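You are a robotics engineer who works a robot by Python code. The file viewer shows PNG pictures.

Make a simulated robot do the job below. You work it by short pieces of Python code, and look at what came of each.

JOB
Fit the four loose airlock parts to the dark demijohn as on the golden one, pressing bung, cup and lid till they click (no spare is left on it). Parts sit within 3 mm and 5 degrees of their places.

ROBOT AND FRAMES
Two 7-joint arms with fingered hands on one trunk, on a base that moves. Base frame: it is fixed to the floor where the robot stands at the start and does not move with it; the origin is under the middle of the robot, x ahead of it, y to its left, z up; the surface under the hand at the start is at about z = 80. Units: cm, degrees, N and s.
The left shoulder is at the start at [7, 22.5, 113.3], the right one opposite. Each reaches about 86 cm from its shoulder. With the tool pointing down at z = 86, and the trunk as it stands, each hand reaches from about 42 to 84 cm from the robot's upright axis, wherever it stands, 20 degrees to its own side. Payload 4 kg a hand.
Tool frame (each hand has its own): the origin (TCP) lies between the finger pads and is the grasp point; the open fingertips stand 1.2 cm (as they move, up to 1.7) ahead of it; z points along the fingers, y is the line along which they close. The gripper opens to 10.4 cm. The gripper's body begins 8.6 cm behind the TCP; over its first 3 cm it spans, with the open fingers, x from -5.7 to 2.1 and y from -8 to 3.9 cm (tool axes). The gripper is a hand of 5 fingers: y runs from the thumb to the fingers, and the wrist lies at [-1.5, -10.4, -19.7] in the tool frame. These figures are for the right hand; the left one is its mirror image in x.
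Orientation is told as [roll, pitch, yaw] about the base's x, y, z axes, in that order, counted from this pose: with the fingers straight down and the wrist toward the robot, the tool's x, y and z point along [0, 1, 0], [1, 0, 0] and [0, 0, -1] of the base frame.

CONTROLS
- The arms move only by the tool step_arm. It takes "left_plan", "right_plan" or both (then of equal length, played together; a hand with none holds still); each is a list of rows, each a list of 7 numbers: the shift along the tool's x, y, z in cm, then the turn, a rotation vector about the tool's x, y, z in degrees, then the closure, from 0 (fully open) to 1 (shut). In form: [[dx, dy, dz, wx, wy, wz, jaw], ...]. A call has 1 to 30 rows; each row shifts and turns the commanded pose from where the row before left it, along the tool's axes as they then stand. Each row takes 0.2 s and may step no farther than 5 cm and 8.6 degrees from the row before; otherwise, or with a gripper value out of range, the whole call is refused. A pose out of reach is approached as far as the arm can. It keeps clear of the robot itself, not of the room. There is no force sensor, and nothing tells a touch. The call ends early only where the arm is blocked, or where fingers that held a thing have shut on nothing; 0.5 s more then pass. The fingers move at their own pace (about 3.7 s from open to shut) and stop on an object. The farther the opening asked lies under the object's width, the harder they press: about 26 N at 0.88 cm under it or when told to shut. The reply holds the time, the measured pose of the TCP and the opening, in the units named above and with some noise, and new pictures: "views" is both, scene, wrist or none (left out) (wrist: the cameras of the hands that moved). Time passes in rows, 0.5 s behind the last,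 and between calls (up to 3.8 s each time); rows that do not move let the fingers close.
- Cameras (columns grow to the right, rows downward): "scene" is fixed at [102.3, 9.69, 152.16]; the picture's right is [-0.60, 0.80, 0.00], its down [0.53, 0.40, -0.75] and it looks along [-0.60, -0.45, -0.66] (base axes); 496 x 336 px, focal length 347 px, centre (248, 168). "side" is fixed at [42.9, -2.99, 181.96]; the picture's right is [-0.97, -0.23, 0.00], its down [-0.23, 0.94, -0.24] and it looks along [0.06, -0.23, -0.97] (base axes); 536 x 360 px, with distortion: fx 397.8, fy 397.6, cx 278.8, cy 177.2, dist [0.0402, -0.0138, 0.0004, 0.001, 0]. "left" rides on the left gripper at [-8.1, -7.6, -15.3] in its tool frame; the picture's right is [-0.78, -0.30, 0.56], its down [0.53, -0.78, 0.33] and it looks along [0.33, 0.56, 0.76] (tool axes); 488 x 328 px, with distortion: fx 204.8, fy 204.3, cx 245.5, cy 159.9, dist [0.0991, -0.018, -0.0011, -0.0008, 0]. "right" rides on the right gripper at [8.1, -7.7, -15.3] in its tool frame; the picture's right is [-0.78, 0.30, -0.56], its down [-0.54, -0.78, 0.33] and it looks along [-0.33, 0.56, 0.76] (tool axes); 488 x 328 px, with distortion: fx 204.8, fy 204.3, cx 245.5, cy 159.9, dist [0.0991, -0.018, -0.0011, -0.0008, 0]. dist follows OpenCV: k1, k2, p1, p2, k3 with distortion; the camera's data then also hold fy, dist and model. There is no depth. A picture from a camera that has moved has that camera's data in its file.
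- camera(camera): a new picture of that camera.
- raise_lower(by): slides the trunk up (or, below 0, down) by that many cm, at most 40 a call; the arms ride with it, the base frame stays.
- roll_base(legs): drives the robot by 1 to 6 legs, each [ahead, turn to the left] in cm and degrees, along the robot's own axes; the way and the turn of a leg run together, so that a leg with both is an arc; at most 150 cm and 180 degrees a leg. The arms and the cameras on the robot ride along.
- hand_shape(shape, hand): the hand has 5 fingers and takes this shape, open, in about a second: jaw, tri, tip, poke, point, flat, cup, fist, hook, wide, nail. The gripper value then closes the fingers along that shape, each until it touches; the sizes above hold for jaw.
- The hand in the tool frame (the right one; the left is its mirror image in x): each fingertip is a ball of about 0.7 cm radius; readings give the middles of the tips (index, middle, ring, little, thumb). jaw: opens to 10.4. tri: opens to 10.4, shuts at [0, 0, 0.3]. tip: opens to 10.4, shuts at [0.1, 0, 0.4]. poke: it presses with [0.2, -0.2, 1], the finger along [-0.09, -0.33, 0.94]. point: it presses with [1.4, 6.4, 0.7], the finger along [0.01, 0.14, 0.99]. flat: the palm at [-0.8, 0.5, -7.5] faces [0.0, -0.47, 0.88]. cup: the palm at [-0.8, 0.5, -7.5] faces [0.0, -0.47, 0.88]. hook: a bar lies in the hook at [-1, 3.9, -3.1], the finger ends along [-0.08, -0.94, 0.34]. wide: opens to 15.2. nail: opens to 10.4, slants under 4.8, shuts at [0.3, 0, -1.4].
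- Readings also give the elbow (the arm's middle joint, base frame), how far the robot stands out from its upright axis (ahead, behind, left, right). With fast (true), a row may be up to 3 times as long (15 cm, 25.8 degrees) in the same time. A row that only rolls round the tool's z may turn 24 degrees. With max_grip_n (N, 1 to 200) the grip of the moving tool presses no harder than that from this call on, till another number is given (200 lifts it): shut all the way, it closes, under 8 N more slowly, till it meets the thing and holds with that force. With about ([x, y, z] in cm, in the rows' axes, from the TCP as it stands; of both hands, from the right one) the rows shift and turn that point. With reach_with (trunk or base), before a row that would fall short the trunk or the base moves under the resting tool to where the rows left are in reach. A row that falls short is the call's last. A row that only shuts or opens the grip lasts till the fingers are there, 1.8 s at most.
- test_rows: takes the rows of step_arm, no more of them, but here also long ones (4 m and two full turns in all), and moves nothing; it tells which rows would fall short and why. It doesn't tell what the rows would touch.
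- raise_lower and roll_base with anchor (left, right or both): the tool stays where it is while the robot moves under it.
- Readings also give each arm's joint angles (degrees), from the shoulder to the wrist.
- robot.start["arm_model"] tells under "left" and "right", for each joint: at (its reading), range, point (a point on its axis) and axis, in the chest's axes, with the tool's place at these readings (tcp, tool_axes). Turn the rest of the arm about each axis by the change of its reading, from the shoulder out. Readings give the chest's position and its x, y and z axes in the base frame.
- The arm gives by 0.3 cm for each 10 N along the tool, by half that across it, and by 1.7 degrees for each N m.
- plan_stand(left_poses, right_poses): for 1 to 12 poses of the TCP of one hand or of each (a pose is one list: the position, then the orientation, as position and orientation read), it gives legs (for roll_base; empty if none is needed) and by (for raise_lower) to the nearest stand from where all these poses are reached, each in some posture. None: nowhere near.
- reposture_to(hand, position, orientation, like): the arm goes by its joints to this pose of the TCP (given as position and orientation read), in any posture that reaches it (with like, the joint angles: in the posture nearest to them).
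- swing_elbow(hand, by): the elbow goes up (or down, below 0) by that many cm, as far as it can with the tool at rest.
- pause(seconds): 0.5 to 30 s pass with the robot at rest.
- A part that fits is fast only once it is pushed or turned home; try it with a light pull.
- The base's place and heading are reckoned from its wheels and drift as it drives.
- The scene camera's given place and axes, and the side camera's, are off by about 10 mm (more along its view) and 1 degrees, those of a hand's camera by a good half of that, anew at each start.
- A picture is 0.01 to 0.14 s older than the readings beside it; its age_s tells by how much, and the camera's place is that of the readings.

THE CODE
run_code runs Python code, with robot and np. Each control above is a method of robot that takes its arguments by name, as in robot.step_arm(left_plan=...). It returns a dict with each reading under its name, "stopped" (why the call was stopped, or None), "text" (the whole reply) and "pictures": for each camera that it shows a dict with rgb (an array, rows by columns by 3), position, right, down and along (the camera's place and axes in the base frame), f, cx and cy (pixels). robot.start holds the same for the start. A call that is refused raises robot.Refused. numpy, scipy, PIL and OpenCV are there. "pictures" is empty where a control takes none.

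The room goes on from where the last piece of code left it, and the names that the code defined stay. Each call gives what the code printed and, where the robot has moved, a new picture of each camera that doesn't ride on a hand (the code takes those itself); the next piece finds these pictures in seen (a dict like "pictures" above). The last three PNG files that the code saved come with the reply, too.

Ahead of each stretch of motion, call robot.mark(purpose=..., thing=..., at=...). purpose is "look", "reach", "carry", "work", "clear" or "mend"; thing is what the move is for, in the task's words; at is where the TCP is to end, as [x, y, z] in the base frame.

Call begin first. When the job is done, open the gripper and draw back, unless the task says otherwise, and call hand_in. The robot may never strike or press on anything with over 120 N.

Request:
begin()

```text
The code runs in /workdir/runs/start0.
time: 0.0
left_position: [62.55, 0.87, 121.12]
left_orientation: [0.0, -0.1, 0.1]
left_width: 10.36
left_shape: jaw
left_fingertips: [[-0.56, 5.74, 0.35], [1.06, 5.97, 0.53], [2.81, 5.92, 0.01], [4.32, 5.64, -1.94], [0.01, -5.93, 0.27]]
left_joint angles: [115.6, 9.3, -79.2, 63.7, -104.1, 92.9, -127.0]
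left_elbow: [36.68, 25.57, 128.01]
right_position: [39.44, -36.26, 122.39]
right_orientation: [0.0, 0.1, 0.1]
right_width: 10.35
right_shape: jaw
right_fingertips: [[0.63, 5.74, 0.34], [-1.05, 5.92, 0.4], [-2.77, 5.93, -0.01], [-4.3, 5.72, -1.93], [0.02, -5.92, 0.23]]
right_joint angles: [20.7, 124.0, 13.6, 111.8, 119.1, -73.8, 26.6]
right_elbow: [2.26, -49.4, 131.36]
trunk travel left (down, up): [-62.8, 31.2]
robot x, y, heading: [0.07, 0.1, 0.1]
stands out: [70.0, 27.0, 33.3, 57.6]
chest position: [0.0, -0.06, 113.29]
chest axes: [[1.0, 0.0, -0.0002], [0.0, 1.0, 0.0001], [0.0002, -0.0001, 1.0]]
at 0 s; pictures: scene, side
```

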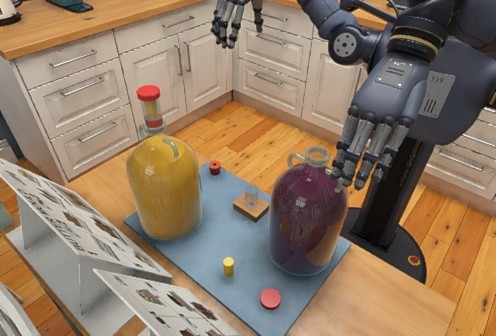

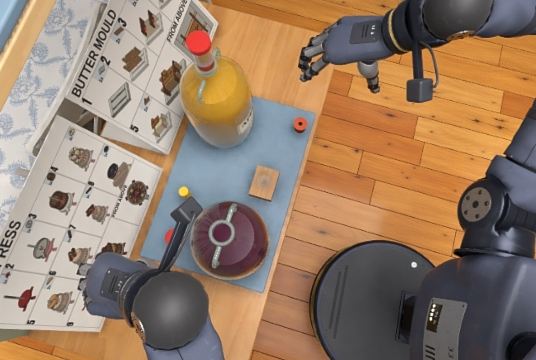

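```python
from PIL import Image
import cv2, json
print(robot.start.keys())
def save(p,name,scale=3,box=None):
    a=p['rgb']
    im=Image.fromarray(a.astype(np.uint8))
    if box: im=im.crop(box)
    im=im.resize((int(im.width*scale),int(im.height*scale)),Image.LANCZOS)
    im.save(name)
P={}
for c in ['scene','side','left','right']:
    r=robot.camera(camera=c)
    P[c]=r['pictures'][c]
    print(c,{k:v for k,v in P[c].items() if k!='rgb'})
save(P['scene'],'scene.png',3)
save(P['side'],'side.png',3)
im=Image.new('RGB',(976,1312))
im.paste(Image.fromarray(P['left']['rgb']).resize((976,656),Image.LANCZOS),(0,0))
im.paste(Image.fromarray(P['right']['rgb']).resize((976,656),Image.LANCZOS),(0,656))
im.save('hands.png')
print(robot.start['arm_model'])
```

```text
dict_keys(['stopped', 'text', 'time', 'left_position', 'left_orientation', 'left_width', 'left_shape', 'left_fingertips', 'left_joint angles', 'left_elbow', 'right_position', 'right_orientation', 'right_width', 'right_shape', 'right_fingertips', 'right_joint angles', 'right_elbow', 'trunk travel left (down, up)', 'robot x, y, heading', 'stands out', 'chest position', 'chest axes', 'pictures', 'arm_model'])
scene {'position': array([102.3 ,   9.69, 152.16]), 'right': array([-0.602 ,  0.7985,  0.    ]), 'down': array([ 0.5264,  0.3969, -0.7519]), 'along': array([-0.6004, -0.4527, -0.6592]), 'f': 346.7, 'cx': 248.0, 'cy': 168.0, 'age_s': 0.1}
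side {'position': array([ 42.9 ,  -2.99, 181.96]), 'right': array([-0.9725, -0.2328,  0.    ]), 'down': array([-0.2262,  0.945 , -0.2364]), 'along': array([ 0.055 , -0.2299, -0.9717]), 'f': 397.8, 'cx': 278.8, 'cy': 177.2, 'fy': 397.6, 'dist': array([ 0.0402, -0.0138,  0.0004,  0.001 ,  0.    ]), 'model': 'radial', 'age_s': 0.078}
left {'position': array([ 54.76,  -7.52, 136.24]), 'right': array([-0.2957, -0.7761, -0.557 ]), 'down': array([-0.7765,  0.5349, -0.3331]), 'along': array([ 0.5564,  0.3339, -0.7608]), 'f': 204.8, 'cx': 245.5, 'cy': 159.9, 'fy': 204.3, 'dist': array([ 0.0991, -0.018 , -0.0011, -0.0008,  0.    ]), 'model': 'radial', 'age_s': 0.1}
right {'position': array([ 31.9 , -28.31, 137.59]), 'right': array([ 0.2974, -0.7751,  0.5575]), 'down': array([-0.776 , -0.5364, -0.3319]), 'along': array([ 0.5563, -0.3339, -0.761 ]), 'f': 204.8, 'cx': 245.5, 'cy': 159.9, 'fy': 204.3, 'dist': array([ 0.0991, -0.018 , -0.0011, -0.0008,  0.    ]), 'model': 'radial', 'age_s': 0.078}
{'left': {'at': [115.59, 9.3, -79.19, 63.74, -104.06, 92.88, -126.97], 'range': [[-66.0, 170.0], [-23.0, 147.0], [-147.0, 147.0], [2.0, 144.0], [-164.0, 164.0], [-115.0, 115.0], [-172.0, 172.0]], 'point': [[6.98, 15.52, 0.01], [6.98, 22.52, 0.0], [15.79, 24.12, 4.22], [36.48, 25.92, 14.55], [42.48, 19.15, 19.09], [51.95, 2.33, 27.56], [55.27, 2.33, 23.17]], 'axis': [[0.0, -1.0, 0.0001], [-0.432, 0.0001, 0.9019], [-0.89, -0.1617, -0.4263], [0.4517, -0.1851, -0.8728], [-0.4496, 0.7977, -0.4019], [0.6378, 0.6017, 0.4808], [-0.602, 0.0001, 0.7985]], 'slides': [False, False, False, False, False, False, False], 'tcp': [62.4, 0.83, 7.84], 'tool_axes': [[-0.0002, 1.0, -0.0003], [1.0, 0.0002, 0.0002], [0.0002, -0.0003, -1.0]]}, 'right': {'at': [20.72, 124.01, 13.61, 111.83, 119.07, -73.79, 26.61], 'range':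 [[-66.0, 170.0], [-23.0, 147.0], [-147.0, 147.0], [2.0, 144.0], [-164.0, 164.0], [-115.0, 115.0], [-172.0, 172.0]], 'point': [[6.98, -15.48, 0.01], [6.98, -22.48, 0.01], [5.02, -30.69, 5.19], [2.13, -49.57, 18.33], [10.85, -46.74, 22.61], [28.84, -37.67, 28.81], [32.15, -37.67, 24.42]], 'axis': [[0.0, -1.0, 0.0001], [-0.9353, -0.0001, -0.354], [-0.198, -0.8288, 0.5233], [-0.5052, 0.5438, 0.6701], [0.8534, 0.4304, 0.294], [0.3578, -0.8939, 0.27], [0.6023, 0.0, -0.7983]], 'slides': [False, False, False, False, False, False, False], 'tcp': [39.29, -36.17, 9.09], 'tool_axes': [[-0.0003, 1.0, -0.0003], [1.0, 0.0003, 0.0006], [0.0006, -0.0003, -1.0]]}}
at 0 s; pictures: scene.png, side.png, hands.png
```

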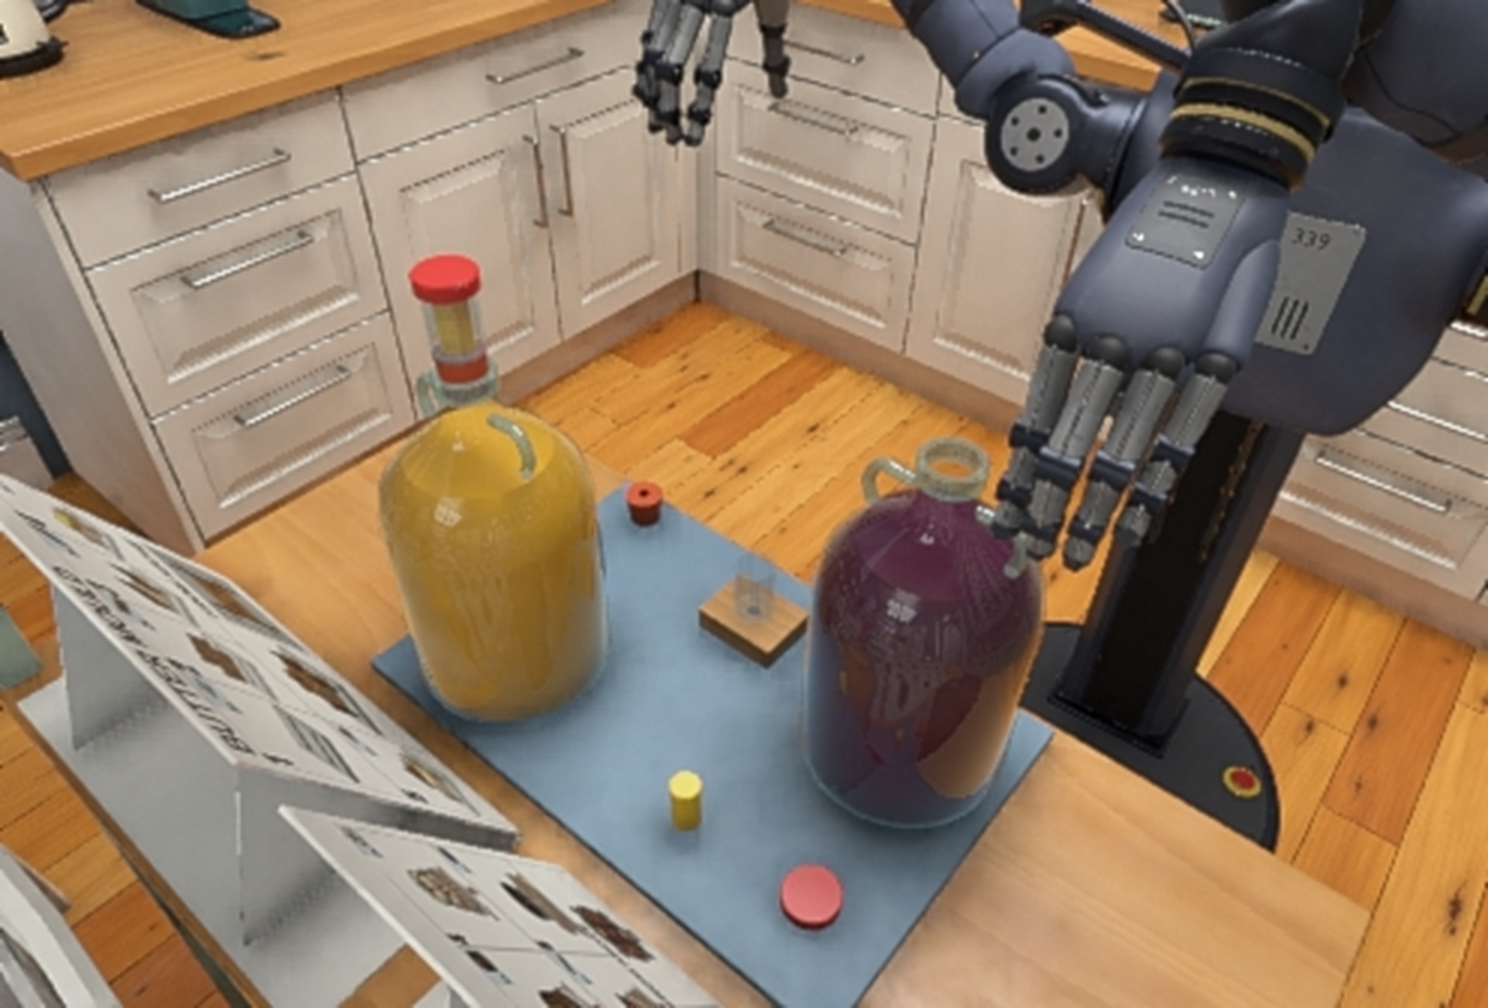

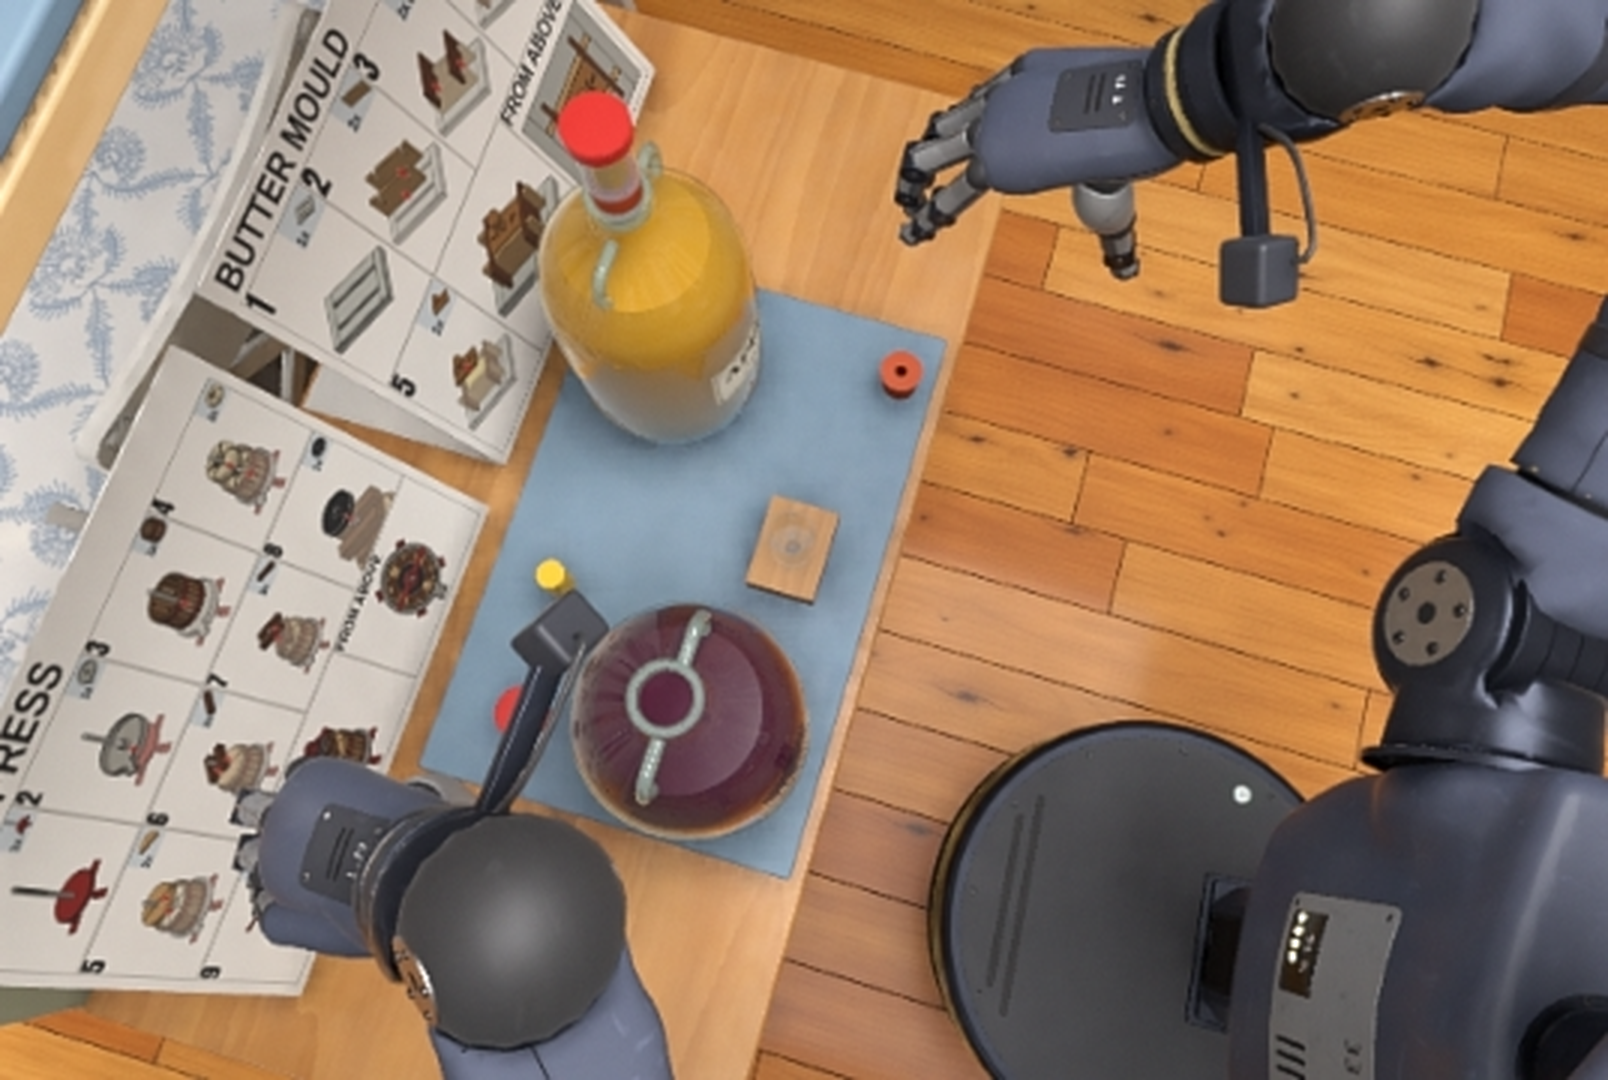

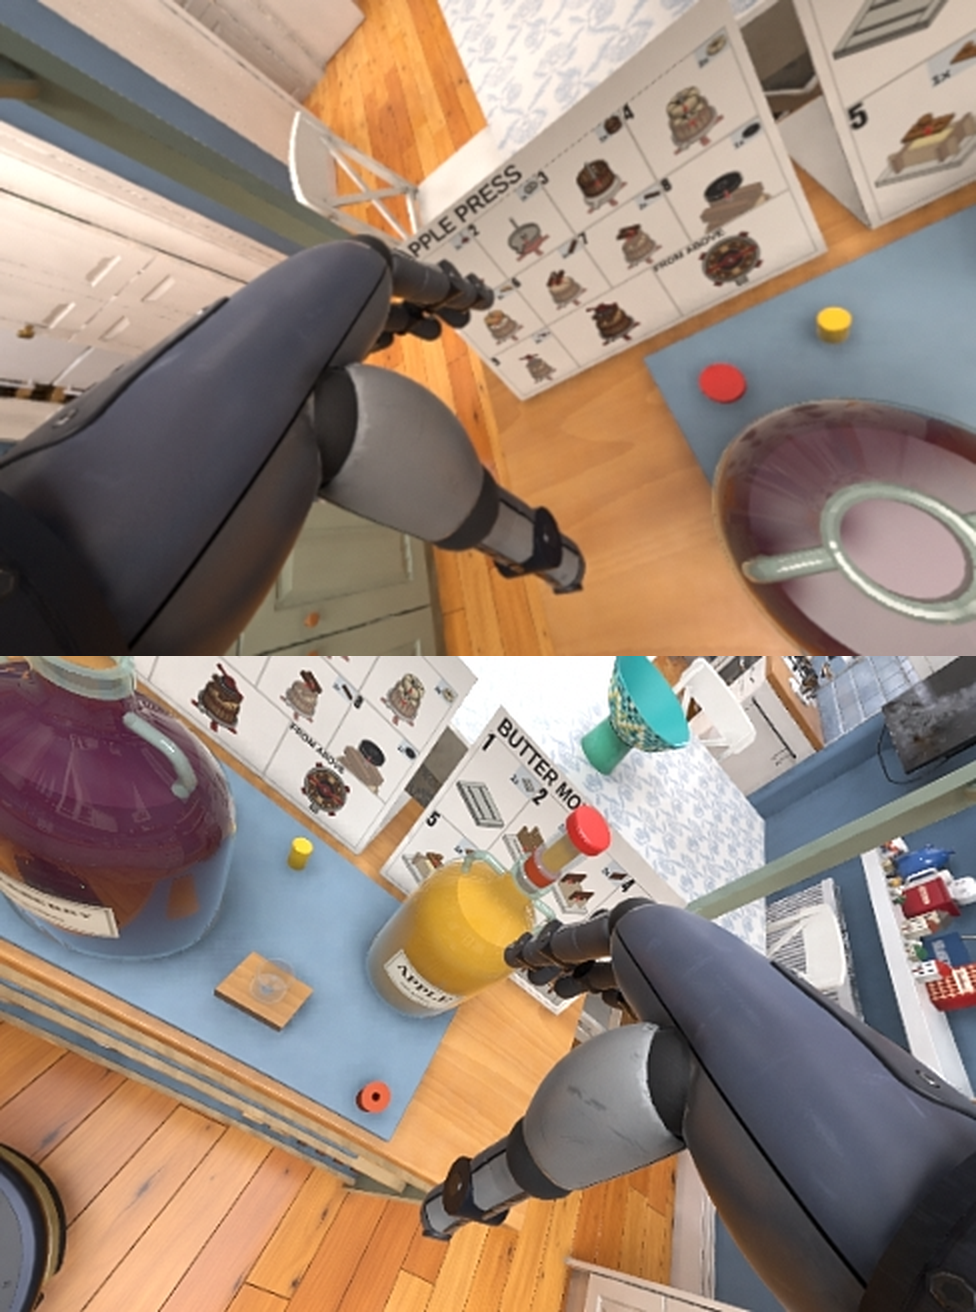

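```python
def grab(c,n=8):
    acc=[];ps=[]
    for i in range(n):
        p=robot.camera(camera=c)['pictures'][c]; acc.append(p['rgb'].astype(float)); ps.append(p)
    q=dict(ps[-1]); q['rgb']=np.clip(np.mean(acc,0)+.5,0,255).astype(np.uint8); q['rgbf']=np.mean(acc,0)
    for k in ['position','right','down','along']:
        q[k]=np.mean([p[k] for p in ps],0)
    return q
P0={c:grab(c,10) for c in ['scene','side','left','right']}
from PIL import ImageDraw
def crop(p,box,scale=10,grid=10,pts=None):
    im=Image.fromarray(p['rgb']).crop(box)
    im=im.resize((im.width*scale,im.height*scale),Image.BICUBIC)
    d=ImageDraw.Draw(im)
    if grid:
        for x in range((box[0]//grid+1)*grid,box[2],grid):
            X=(x-box[0]+.5)*scale; d.line([(X,0),(X,8)],fill=(0,255,0)); d.text((X+2,8),str(x),fill=(0,255,0))
        for y in range((box[1]//grid+1)*grid,box[3],grid):
            Y=(y-box[1]+.5)*scale; d.line([(0,Y),(8,Y)],fill=(0,255,0)); d.text((10,Y-4),str(y),fill=(0,255,0))
    if pts is not None:
        for (x,y) in pts:
            X=(x-box[0]+.5)*scale;Y=(y-box[1]+.5)*scale
            d.ellipse([X-1,Y-1,X+1,Y+1],fill=(0,255,255))
    return im
def sheet(ims,name,cols=3):
    w=max(i.width for i in ims);h=max(i.height for i in ims)
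    rows=(len(ims)+cols-1)//cols
    S=Image.new('RGB',(w*cols,h*rows))
    for k,i in enumerate(ims): S.paste(i,((k%cols)*w,(k//cols)*h))
    S.save(name)
sheet([crop(P0['scene'],(120,78,180,148),9),crop(P0['side'],(175,22,235,92),9),crop(P0['right'],(250,65,310,135),9)],'a.png')
sheet([crop(P0['scene'],(225,175,280,230),9),crop(P0['side'],(238,155,293,210),9),crop(P0['right'],(103,138,158,193),9),
crop(P0['scene'],(200,153,230,183),16),crop(P0['side'],(285,110,315,140),16),crop(P0['right'],(172,205,202,235),16)],'b.png')
sheet([crop(P0['scene'],(213,251,243,281),16),crop(P0['side'],(170,178,200,208),16),crop(P0['left'],(402,147,432,177),16),
crop(P0['scene'],(255,284,285,314),16),crop(P0['right'],(135,84,165,114),16),crop(P0['left'],(346,177,376,207),16)],'c.png')
```

```text
at 0 s; pictures: a.png, b.png, c.png
```

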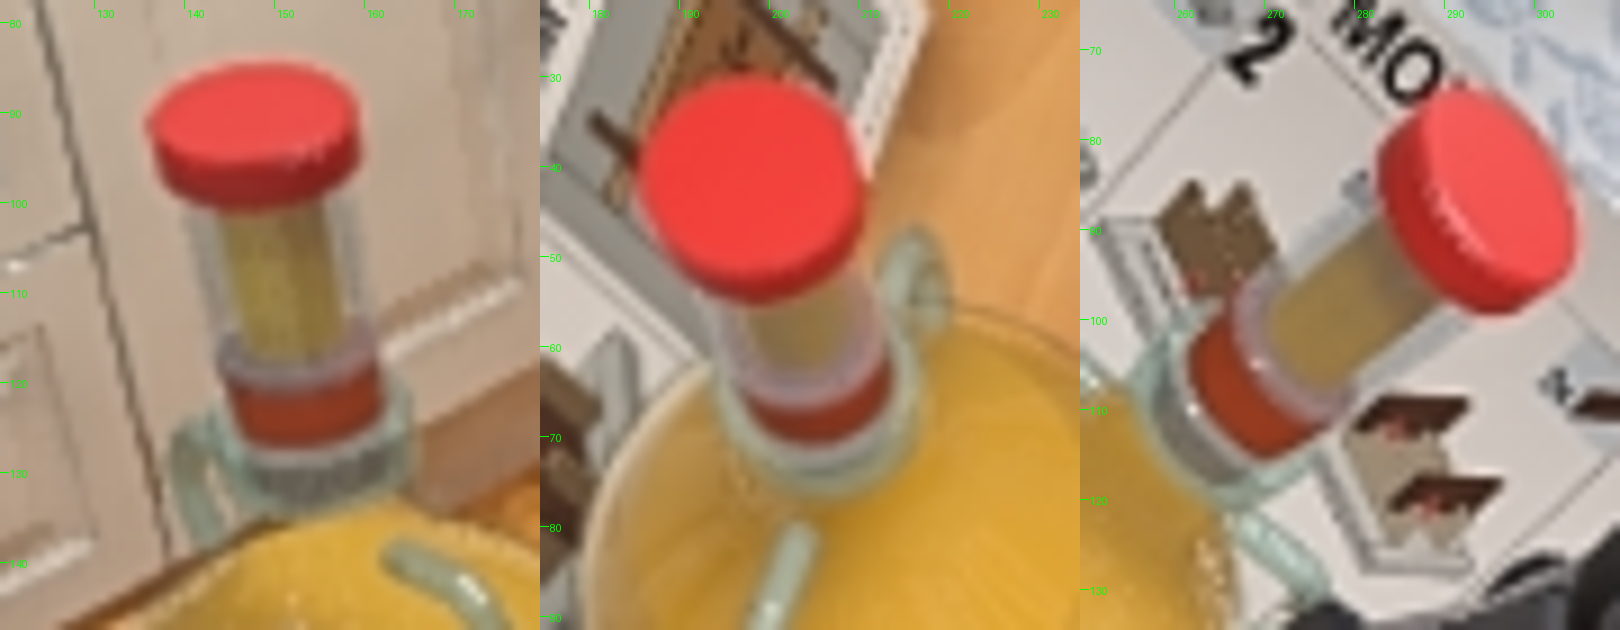

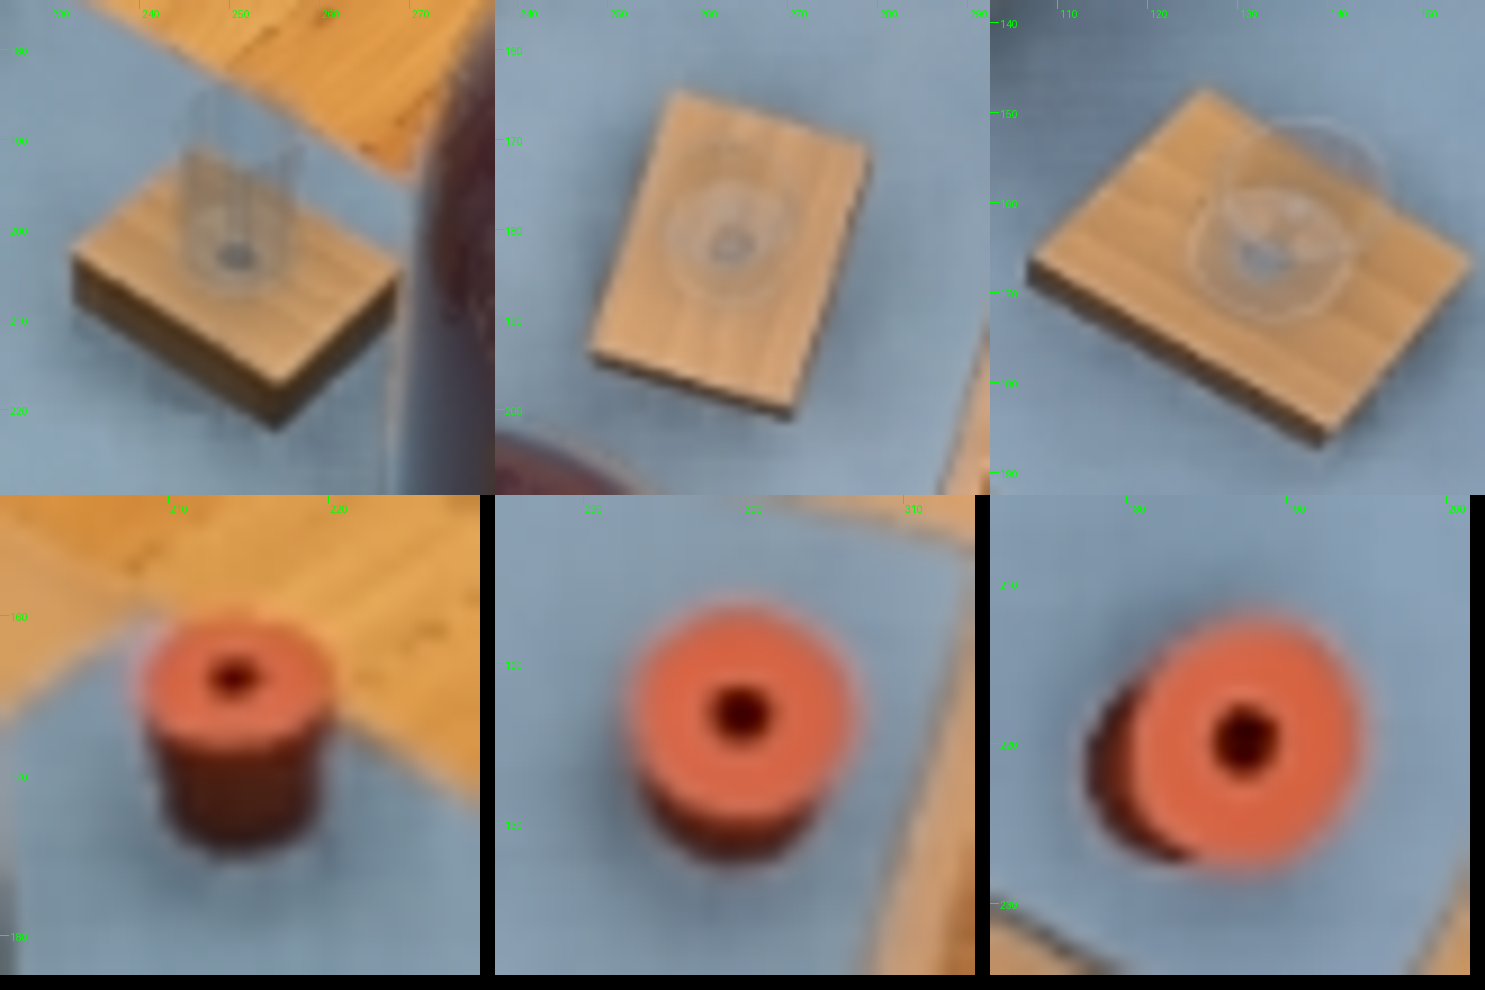

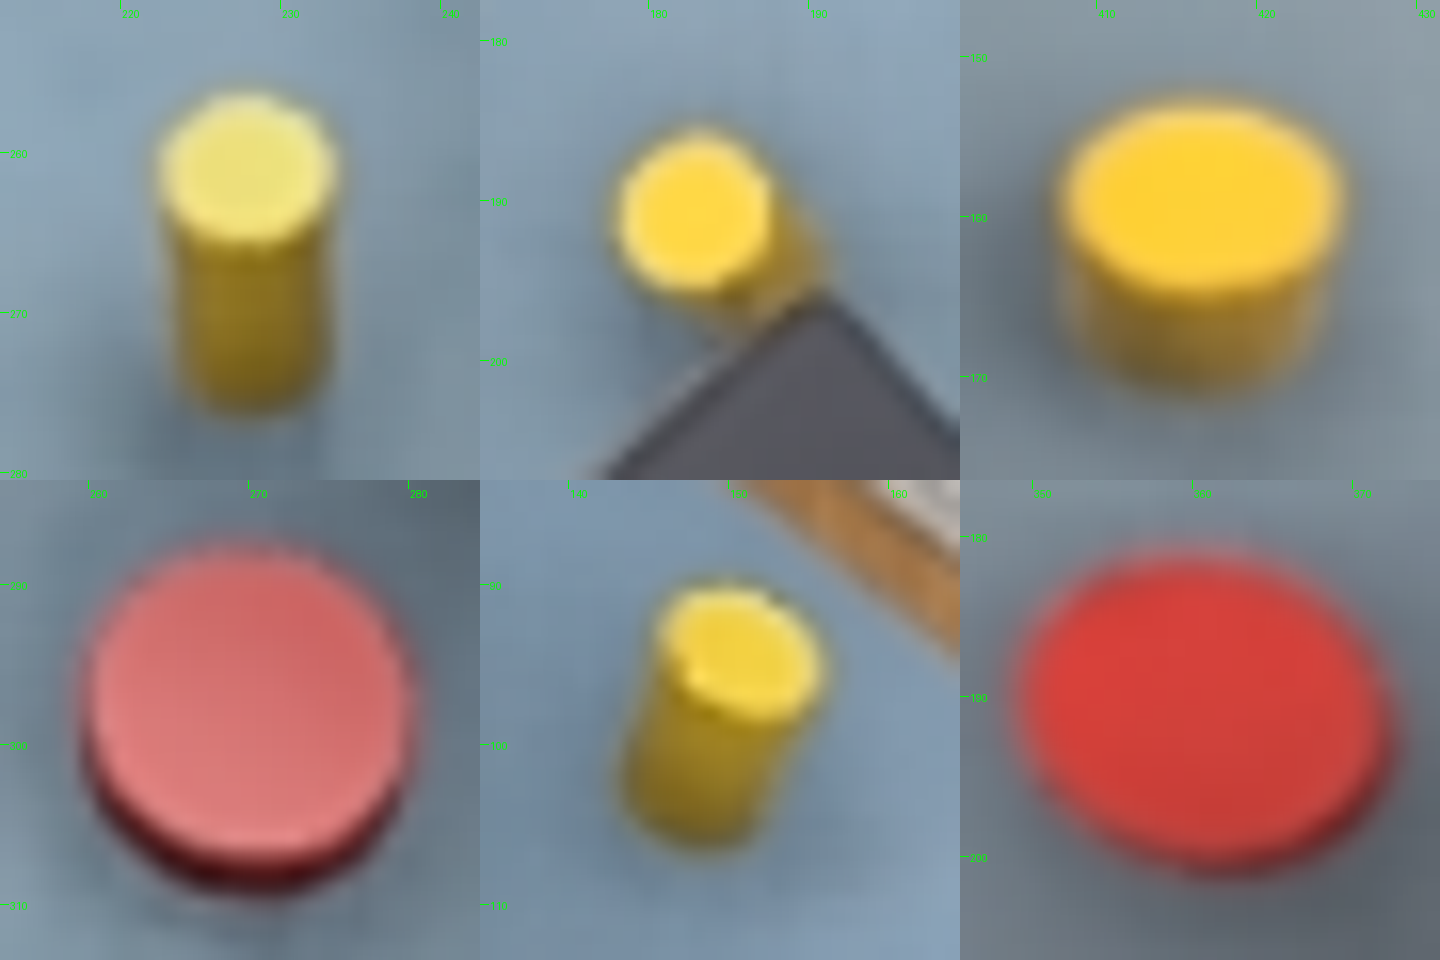

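```python
from scipy.spatial.transform import Rotation as Rot
from scipy.optimize import least_squares
def camR(p):
    M=np.array([p['right'],p['down'],p['along']],float); u,s,vt=np.linalg.svd(M); return u@vt
def proj(p,X):
    X=np.atleast_2d(np.array(X,float)); c=(X-p['position'])@camR(p).T
    x=c[:,0]/c[:,2];y=c[:,1]/c[:,2]
    if p.get('dist') is not None:
        k1,k2,p1,p2,k3=p['dist']; r2=x*x+y*y; d=1+k1*r2+k2*r2**2+k3*r2**3
        x,y=x*d+2*p1*x*y+p2*(r2+2*x*x), y*d+p1*(r2+2*y*y)+2*p2*x*y
    return np.stack([p['f']*x+p['cx'],p.get('fy',p['f'])*y+p['cy']],1)
def ray(p,uv):
    K=np.array([[p['f'],0,p['cx']],[0,p.get('fy',p['f']),p['cy']],[0,0,1.]])
    d=p.get('dist'); d=np.zeros(5) if d is None else np.array(d,float)
    q=cv2.undistortPointsIter(np.array(uv,float).reshape(1,1,2),K,d,None,None,(3,50,1e-9)).ravel()
    v=camR(p).T@np.array([q[0],q[1],1]); return v/np.linalg.norm(v)
def onz(p,uv,z):
    v=ray(p,uv); return p['position']+v*(z-p['position'][2])/v[2]
def tri(obs):
    A=np.zeros((3,3));b=np.zeros(3)
    for p,uv in obs:
        v=ray(p,uv);M=np.eye(3)-np.outer(v,v);A+=M;b+=M@p['position']
    X=np.linalg.solve(A,b)
    return X,[np.round(proj(p,X)[0]-uv,1) for p,uv in obs]
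R0=np.array([[0,1,0],[1,0,0],[0,0,-1.]]).T
def oriR(o): return Rot.from_euler('xyz',o,degrees=True).as_matrix()@R0
def Rori(R): return Rot.from_matrix(R@R0.T).as_euler('xyz',degrees=True)
S=robot.start
tips={h:np.array(S[h+'_position'])+np.array(S[h+'_fingertips'])@oriR(S[h+'_orientation']).T for h in ['left','right']}
sheet([crop(P0['scene'],(280,135,350,205),8),crop(P0['side'],(190,198,260,268),8),crop(P0['left'],(360,200,488,328),4),crop(P0['right'],(0,0,110,80),5),
 crop(P0['scene'],(205,0,275,70),8,pts=proj(P0['scene'],tips['right'])),crop(P0['scene'],(325,135,395,205),8,pts=proj(P0['scene'],tips['left']))],'a.png')
sheet([crop(P0['side'],(290,20,390,120),5,pts=proj(P0['side'],tips['right'])),crop(P0['right'],(240,120,310,190),8,pts=proj(P0['right'],tips['right'])),crop(P0['right'],(195,235,265,305),8,pts=proj(P0['right'],tips['right'])),
crop(P0['left'],(190,115,260,185),8,pts=proj(P0['left'],tips['left'])),crop(P0['left'],(240,240,310,310),8,pts=proj(P0['left'],tips['left']))],'b.png')
def cc(c,x,y,h=15,s=12,**k): 
    p=P0[c] if isinstance(c,str) else c
    return crop(p,(int(x)-h,int(y)-h,int(x)+h,int(y)+h),s,5 if s>=8 else 10,**k)
sheet([cc('scene',124,221),cc('scene',351,244),cc('side',315,114),cc('side',263,292),cc('side',140,255),cc('left',323,178),cc('right',194,242),cc('scene',173,278),cc('side',168,154),cc('side',163,170),cc('left',413,125),cc('left',435,113)],'c.png',4)
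```

```text
at 0 s; pictures: a.png, b.png, c.png
```

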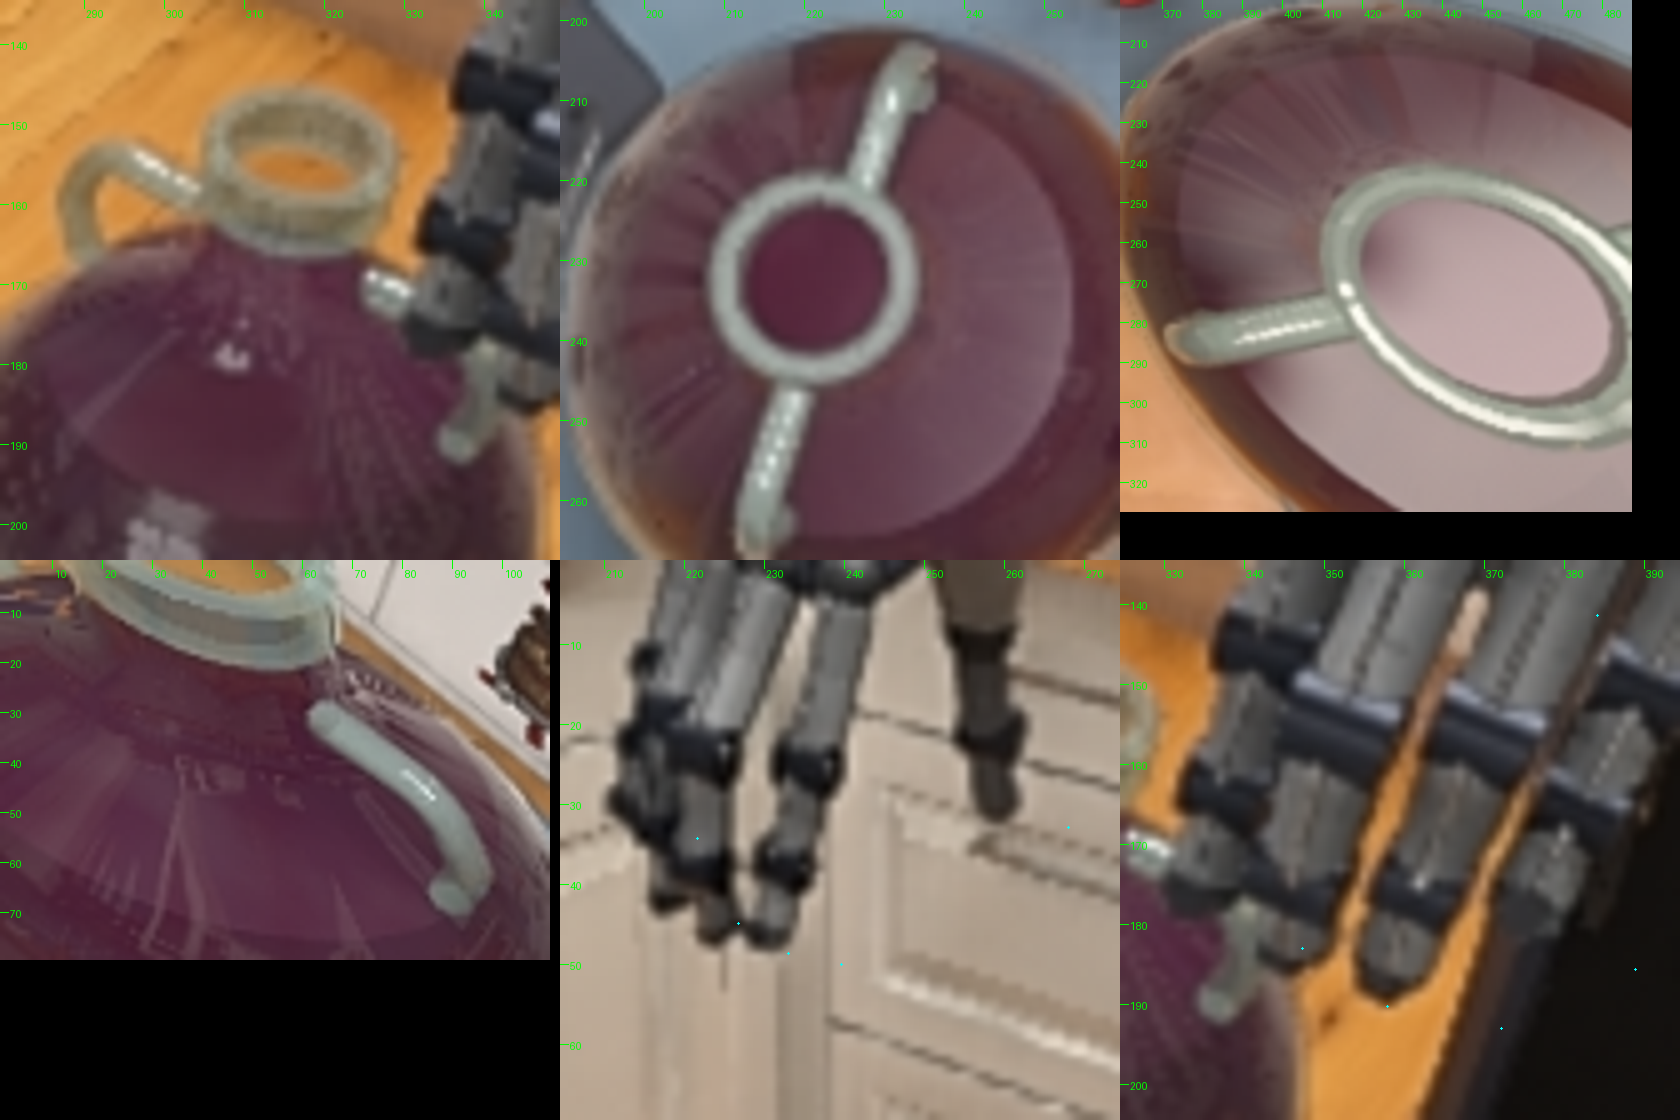

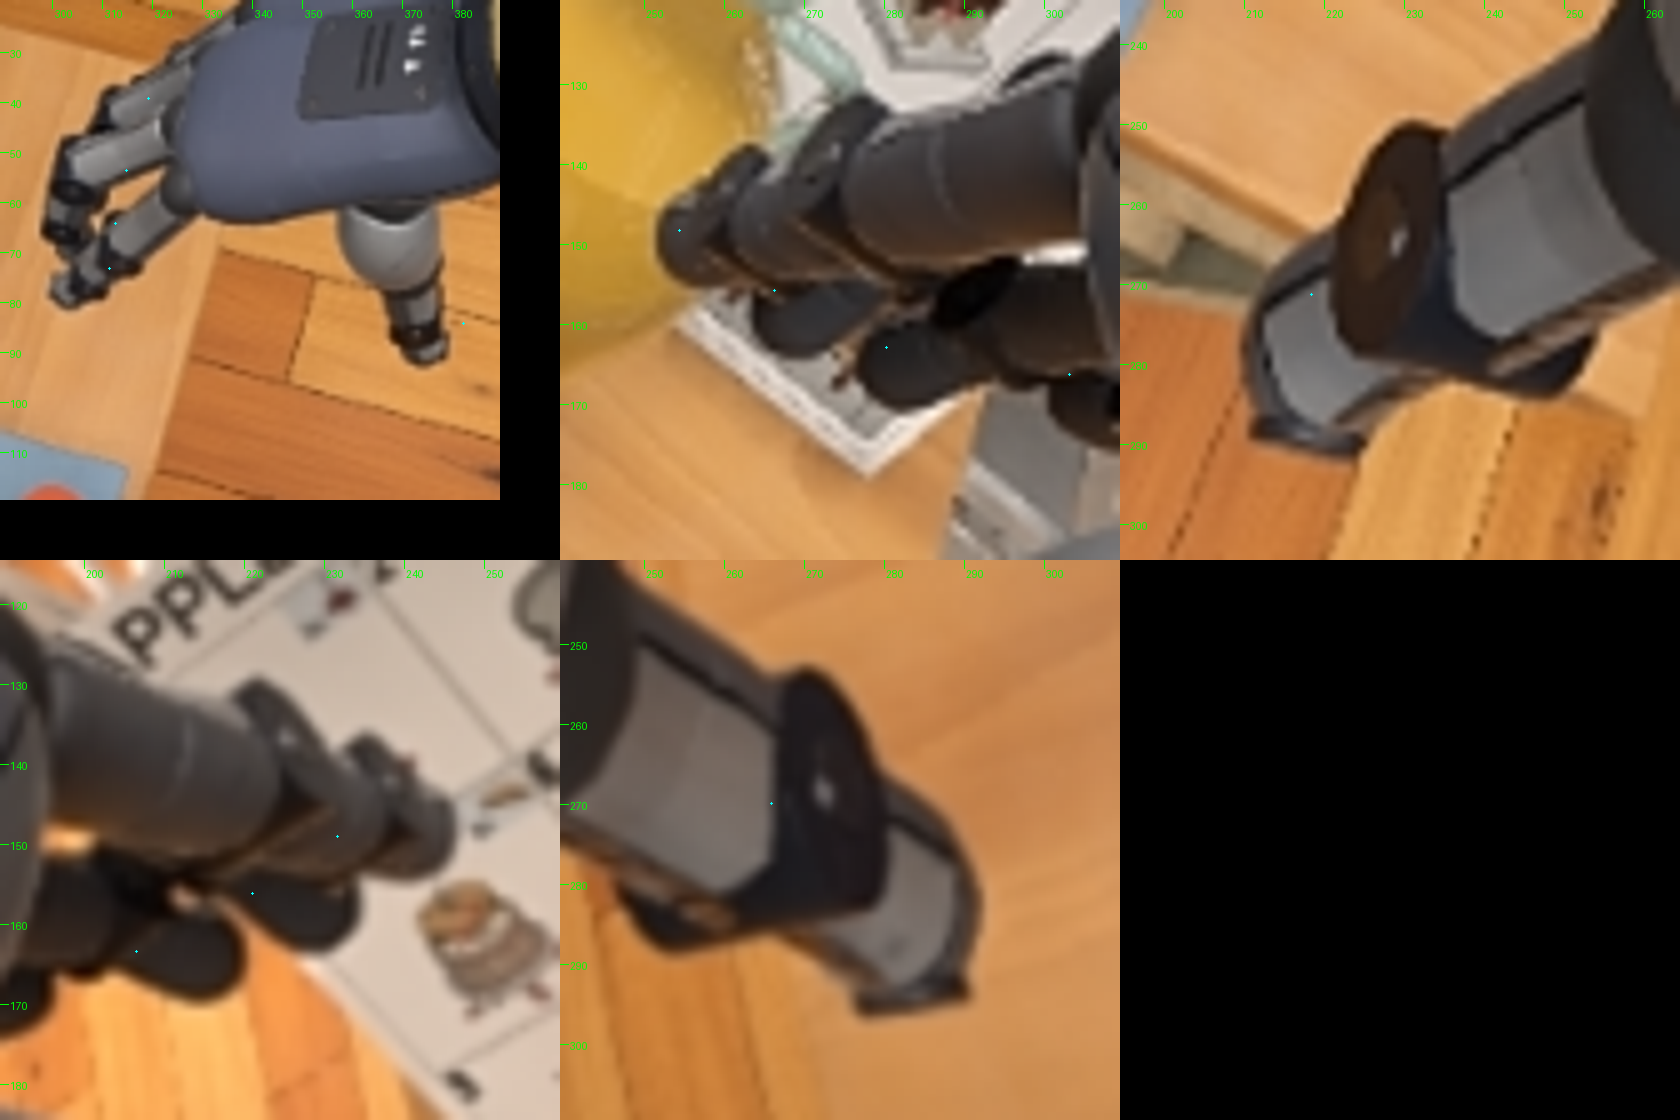

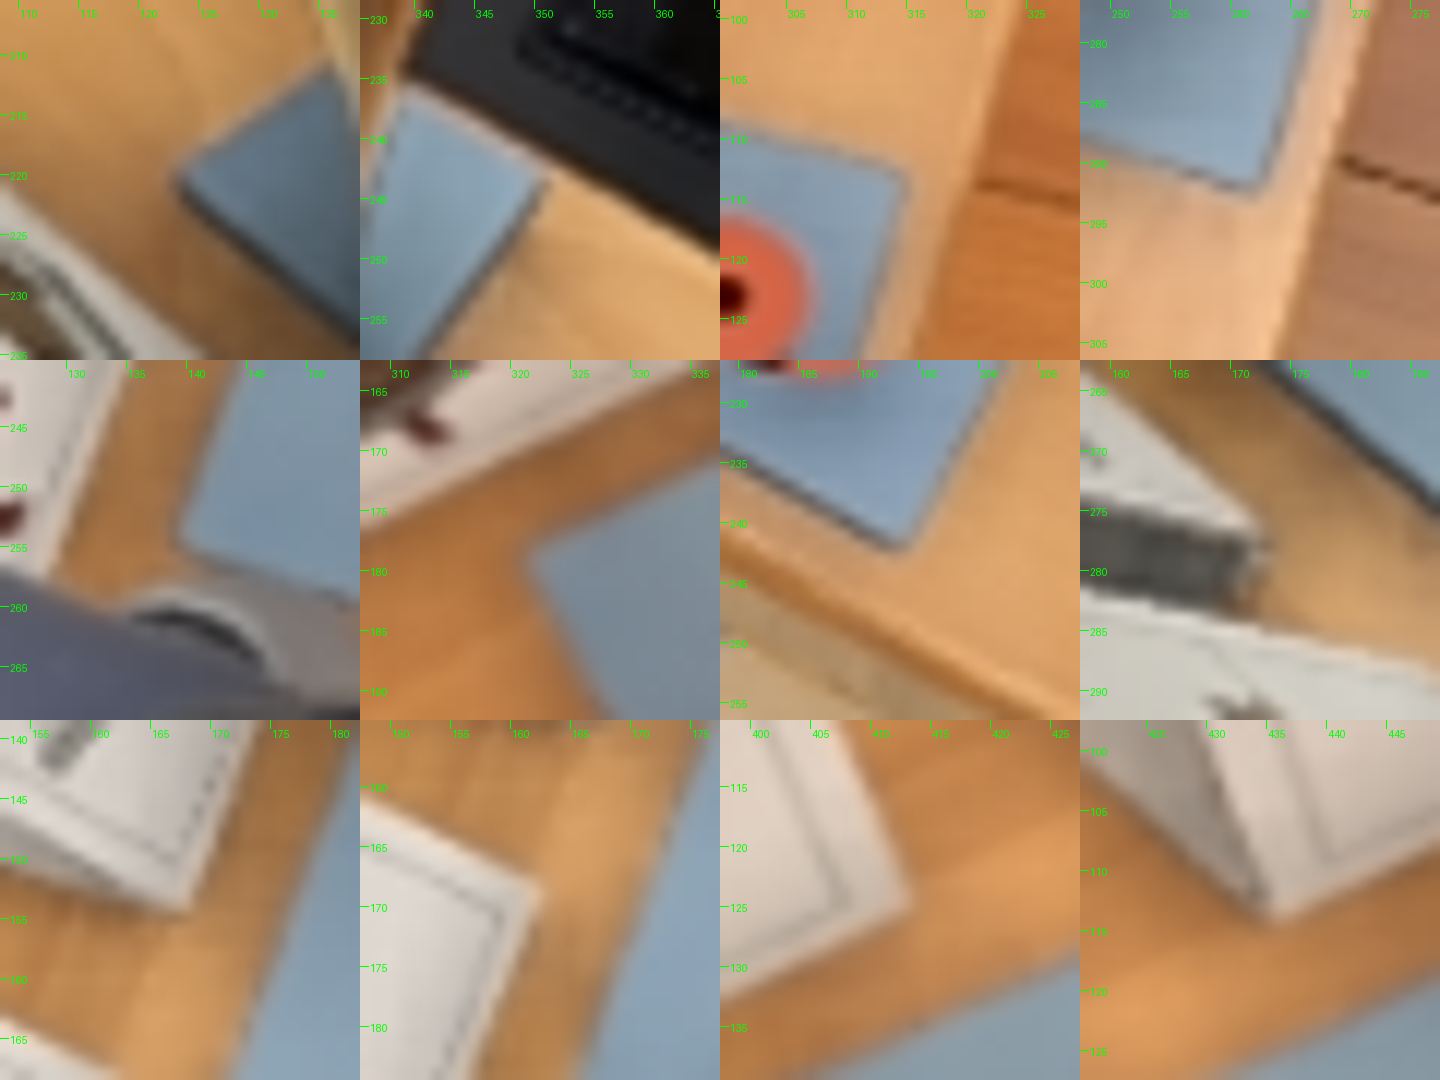

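```python
def state(n=6):
    rs=[robot.camera(camera='scene') for i in range(n)]
    return rs
r=robot.camera(camera='scene'); print(r.keys()); print(r['text'])
VIEWS={c+'0':dict(cam=c,p=P0[c]) for c in P0}
OBS={
 'wA':{'scene0':(232.5,201.9),'side0':(257.3,164.5),'right0':(156.4,166.6)},
 'wB':{'scene0':(255.4,216.9),'side0':(247.6,193.4),'right0':(126.4,147.1)},
 'wC':{'scene0':(269.2,204.3),'side0':(270.5,199.9),'right0':(106.7,165.9)},
 'wD':{'scene0':(246.7,190.7),'side0':(279.4,170.9),'right0':(140.1,185.5)},
 'bung':{'scene0':(214.1,163.9),'side0':(299.9,123.2),'right0':(187.5,219.9)},
 'bell':{'scene0':(227.9,261.0),'side0':(182.9,190.75),'left0':(416.7,158.8),'right0':(150.8,94.25)},
 'lid':{'scene0':(270,297.25),'left0':(360.5,190.6)},
 'glid':{'scene0':(147.6,90.3),'side0':(197.6,40.9),'right0':(295.9,84.8)},
 'neck':{'scene0':(317.1,152.75),'side0':(221.4,232.25)},
 'mC':{'scene0':(351,243.2),'side0':(262.5,292.5)},
 'mD':{'side0':(315.3,113.2),'right0':(193.7,241.8)},
 'mB':{'side0':(139.2,255.2),'left0':(321.2,178.7)},
 's1':{'scene0':(172.5,276.3),'side0':(168.2,154.2),'left0':(435.5,114.2)},
 's2':{'side0':(162.7,168.4),'left0':(413.6,125)},
}
KN=[('scene0',tips['right'][0],(230.5,45),1),('scene0',tips['right'][1],(224,44.5),1),('scene0',tips['right'][2],(218,41),1),('scene0',tips['right'][4],(259,29.5),1),
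('scene0',tips['left'][0],(335,174),1.5),('scene0',tips['left'][1],(346,181.5),1),('scene0',tips['left'][2],(358.5,184.5),1),('scene0',tips['left'][3],(375.5,177),1.5),
('side0',tips['right'][0],(303,77.5),1),('side0',tips['right'][4],(374,88.5),1.5),
('right0',tips['right'][0],(257,149.5),1),('right0',tips['right'][1],(269,158.5),1),('right0',tips['right'][2],(282.5,164.8),1),
('left0',tips['left'][0],(240.5,148.7),1),('left0',tips['left'][1],(228.6,157.5),1),('left0',tips['left'][2],(214.3,163.7),1)]
CAMS=['scene','side','left','right']
CORR={c:np.zeros(6) for c in CAMS}
def fix(p,d):
    q=dict(p);R=camR(p)
    q['position']=p['position']+R.T@d[:3]
    R2=Rot.from_rotvec(np.radians(d[3:])).as_matrix()@R
    q['right'],q['down'],q['along']=R2
    return q
def extra(X): 
    return [(X['wA'][2]-X[k][2])/.05 for k in ['wB','wC','wD']]+[(X['mC'][2]-X[k][2])/.05 for k in ['mB','mD']]+[(X['s1'][2]-X['s2'][2])/.1]
def BA(verbose=True):
    names=list(OBS)
    X0=[tri([(fix(VIEWS[v]['p'],CORR[VIEWS[v]['cam']]),uv) for v,uv in OBS[n].items()])[0] for n in names]
    x0=np.r_[np.concatenate([CORR[c] for c in CAMS]),np.ravel(X0)]
    def res(x,show=False):
        C={c:x[6*i:6*i+6] for i,c in enumerate(CAMS)}
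        X={n:x[24+3*i:27+3*i] for i,n in enumerate(names)}
        V={v:fix(VIEWS[v]['p'],C[VIEWS[v]['cam']]) for v in VIEWS}
        o=[]
        for n in names:
            e={v:proj(V[v],X[n])[0]-uv for v,uv in OBS[n].items()}
            for v in e:o+=list(e[v]/VIEWS[v].get('s',.4))
            if show: print(n,X[n].round(2),{v:e[v].round(1).tolist() for v in e})
        for v,Xk,uv,s in KN:
            e=proj(V[v],Xk)[0]-uv;o+=list(e/s)
            if show: print(v,e.round(1),end=' ')
        for c in CAMS:
            k=1 if c in('scene','side') else .55
            o+=list(C[c]/(k*np.array([.8,.8,1.3,.8,.8,.8])))
        return np.array(o+extra(X))
    s=least_squares(res,x0,loss='soft_l1',f_scale=2)
    for i,c in enumerate(CAMS): CORR[c]=s.x[6*i:6*i+6]
    if verbose: res(s.x,True); print(); print({c:CORR[c].round(2).tolist() for c in CAMS})
    return {n:s.x[24+3*i:27+3*i] for i,n in enumerate(names)}
X=BA()
```

```text
dict_keys(['stopped', 'text', 'taken', 'pictures'])
taken
wA [ 53.31 -29.48  83.7 ] {'scene0': [-0.2, 0.2], 'side0': [0.2, -0.1], 'right0': [-0.2, -0.0]}
wB [ 53.91 -21.57  83.7 ] {'scene0': [-0.2, 0.2], 'side0': [0.2, -0.2], 'right0': [-0.3, -0.0]}
wC [ 47.95 -21.18  83.69] {'scene0': [0.2, -0.2], 'side0': [-0.2, 0.0], 'right0': [0.1, 0.0]}
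wD [ 47.42 -29.03  83.69] {'scene0': [0.1, -0.3], 'side0': [-0.0, 0.1], 'right0': [0.1, -0.1]}
bung [ 45.03 -42.73  84.57] {'scene0': [0.3, 0.2], 'side0': [0.1, -0.1], 'right0': [0.2, -0.1]}
bell [ 69.34 -18.17  85.78] {'scene0': [-0.4, -0.2], 'side0': [0.3, 0.1], 'left0': [-0.3, 0.1], 'right0': [0.1, 0.0]}
lid [69.27 -6.81 82.43] {'scene0': [-0.2, -0.0], 'left0': [-0.1, 0.1]}
glid [ 65.4  -40.11 118.54] {'scene0': [-0.1, -0.2], 'side0': [-0.1, 0.1], 'right0': [-0.1, 0.1]}
neck [ 53.58  -8.48 110.92] {'scene0': [-0.1, -0.0], 'side0': [0.0, 0.1]}
mC [44.7   1.13 81.23] {'scene0': [-0.1, -0.1], 'side0': [-0.0, 0.1]}
mD [ 41.69 -47.78  81.23] {'side0': [-0.2, 0.2], 'right0': [0.1, 0.2]}
mB [76.59 -0.77 81.23] {'side0': [-0.1, -0.1], 'left0': [0.0, 0.1]}
s1 [ 77.47 -27.64  80.76] {'scene0': [0.6, 0.3], 'side0': [-0.2, -0.1], 'left0': [0.3, -0.3]}
s2 [ 77.66 -23.56  80.76] {'side0': [0.1, -0.0], 'left0': [-0.1, -0.0]}
scene0 [0.2 0.6] scene0 [ 0.1 -0.2] scene0 [-0.1 -0.4] scene0 [ 0.1 -0.2] scene0 [0.2 0.9] scene0 [-0.4  0.4] scene0 [ 0.9 -0.1] scene0 [ 0.1 -0.2] side0 [ 0.6 -0.3] side0 [-0.4 -0.6] right0 [-0.3  0.3] right0 [-0.3 -1. ] right0 [0.4 0. ] left0 [-0.1  0.4] left0 [ 0.6 -1. ] left0 [-0.1  0.3] 
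{'scene': [0.51, 1.15, -0.35, -0.08, -1.15, 0.15], 'side': [0.49, -0.05, -0.39, -0.43, -0.57, -0.37], 'left': [-0.76, -0.01, 0.77, -0.09, 0.51, -0.06], 'right': [-0.21, -0.25, 0.51, 0.23, -0.02, 0.59]}
at 0 s; pictures: none, as the robot has not moved
```

```python
def V(n): return fix(VIEWS[n]['p'],CORR[VIEWS[n]['cam']])
def circ(c,r,z=None,n=36,R=None):
    t=np.linspace(0,2*np.pi,n,endpoint=False); c=np.array(c,float).copy()
    if z is not None: c=np.r_[c[:2],z]
    d=np.stack([r*np.cos(t),r*np.sin(t),0*t],1)
    return c+(d if R is None else d@R.T)
def ov(v,pts,h=25,s=10,enh=False,c=None):
    p=V(v) if isinstance(v,str) else v
    uv=proj(p,np.vstack(pts)); m=(uv.max(0)+uv.min(0))/2 if c is None else c
    if enh:
        p=dict(p);a=p['rgbf']; b=cv2.GaussianBlur(a,(0,0),3); p['rgb']=np.clip(b+(a-b)*enh,0,255).astype(np.uint8)
    return cc(p,m[0],m[1],h,s,pts=uv)
g=X['glid']
gp=[circ(g,2.15),circ(g,2.15,g[2]-1.2),circ(g,1.8,112.6),circ(g,1.7,110.9),circ(g,2.3,110.9)]
wc=np.mean([X[k] for k in['wA','wB','wC','wD']],0);print(wc)
cp=[circ(wc,1.8),circ(wc,1.8,wc[2]+5.7),circ(wc,.5,n=12)]
sheet([ov(v,gp,30,9) for v in['scene0','side0','right0']]+[ov(v,cp,18,15,3) for v in['scene0','side0','right0']],'a.png')
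b=X['bung'];bp=[circ(b,1.8),circ(b,1.55,81.23),circ(b,.5,n=12)]
b=X['bell'];ep=[circ(b,1.15),circ(b,1.15,81.23)]
b=X['lid'];lp=[circ(b,2.15),circ(b,2.15,81.23)]
b=X['neck'];npp=[circ(b,2.3),circ(b,1.68)]
sheet([ov(v,bp,13,15) for v in['scene0','side0','right0']]+[ov(v,ep,13,15) for v in['scene0','side0','right0','left0']]+[ov(v,lp,13,15) for v in['scene0','left0']],'b.png')
sheet([ov('scene0',npp,20,14),ov('side0',npp,20,14),ov('left0',npp,56,5),ov('right0',npp,40,7)],'c.png',2)
```

```text
[ 50.64675697 -25.31480096  83.69380534]
at 0 s; pictures: a.png, b.png, c.png
```

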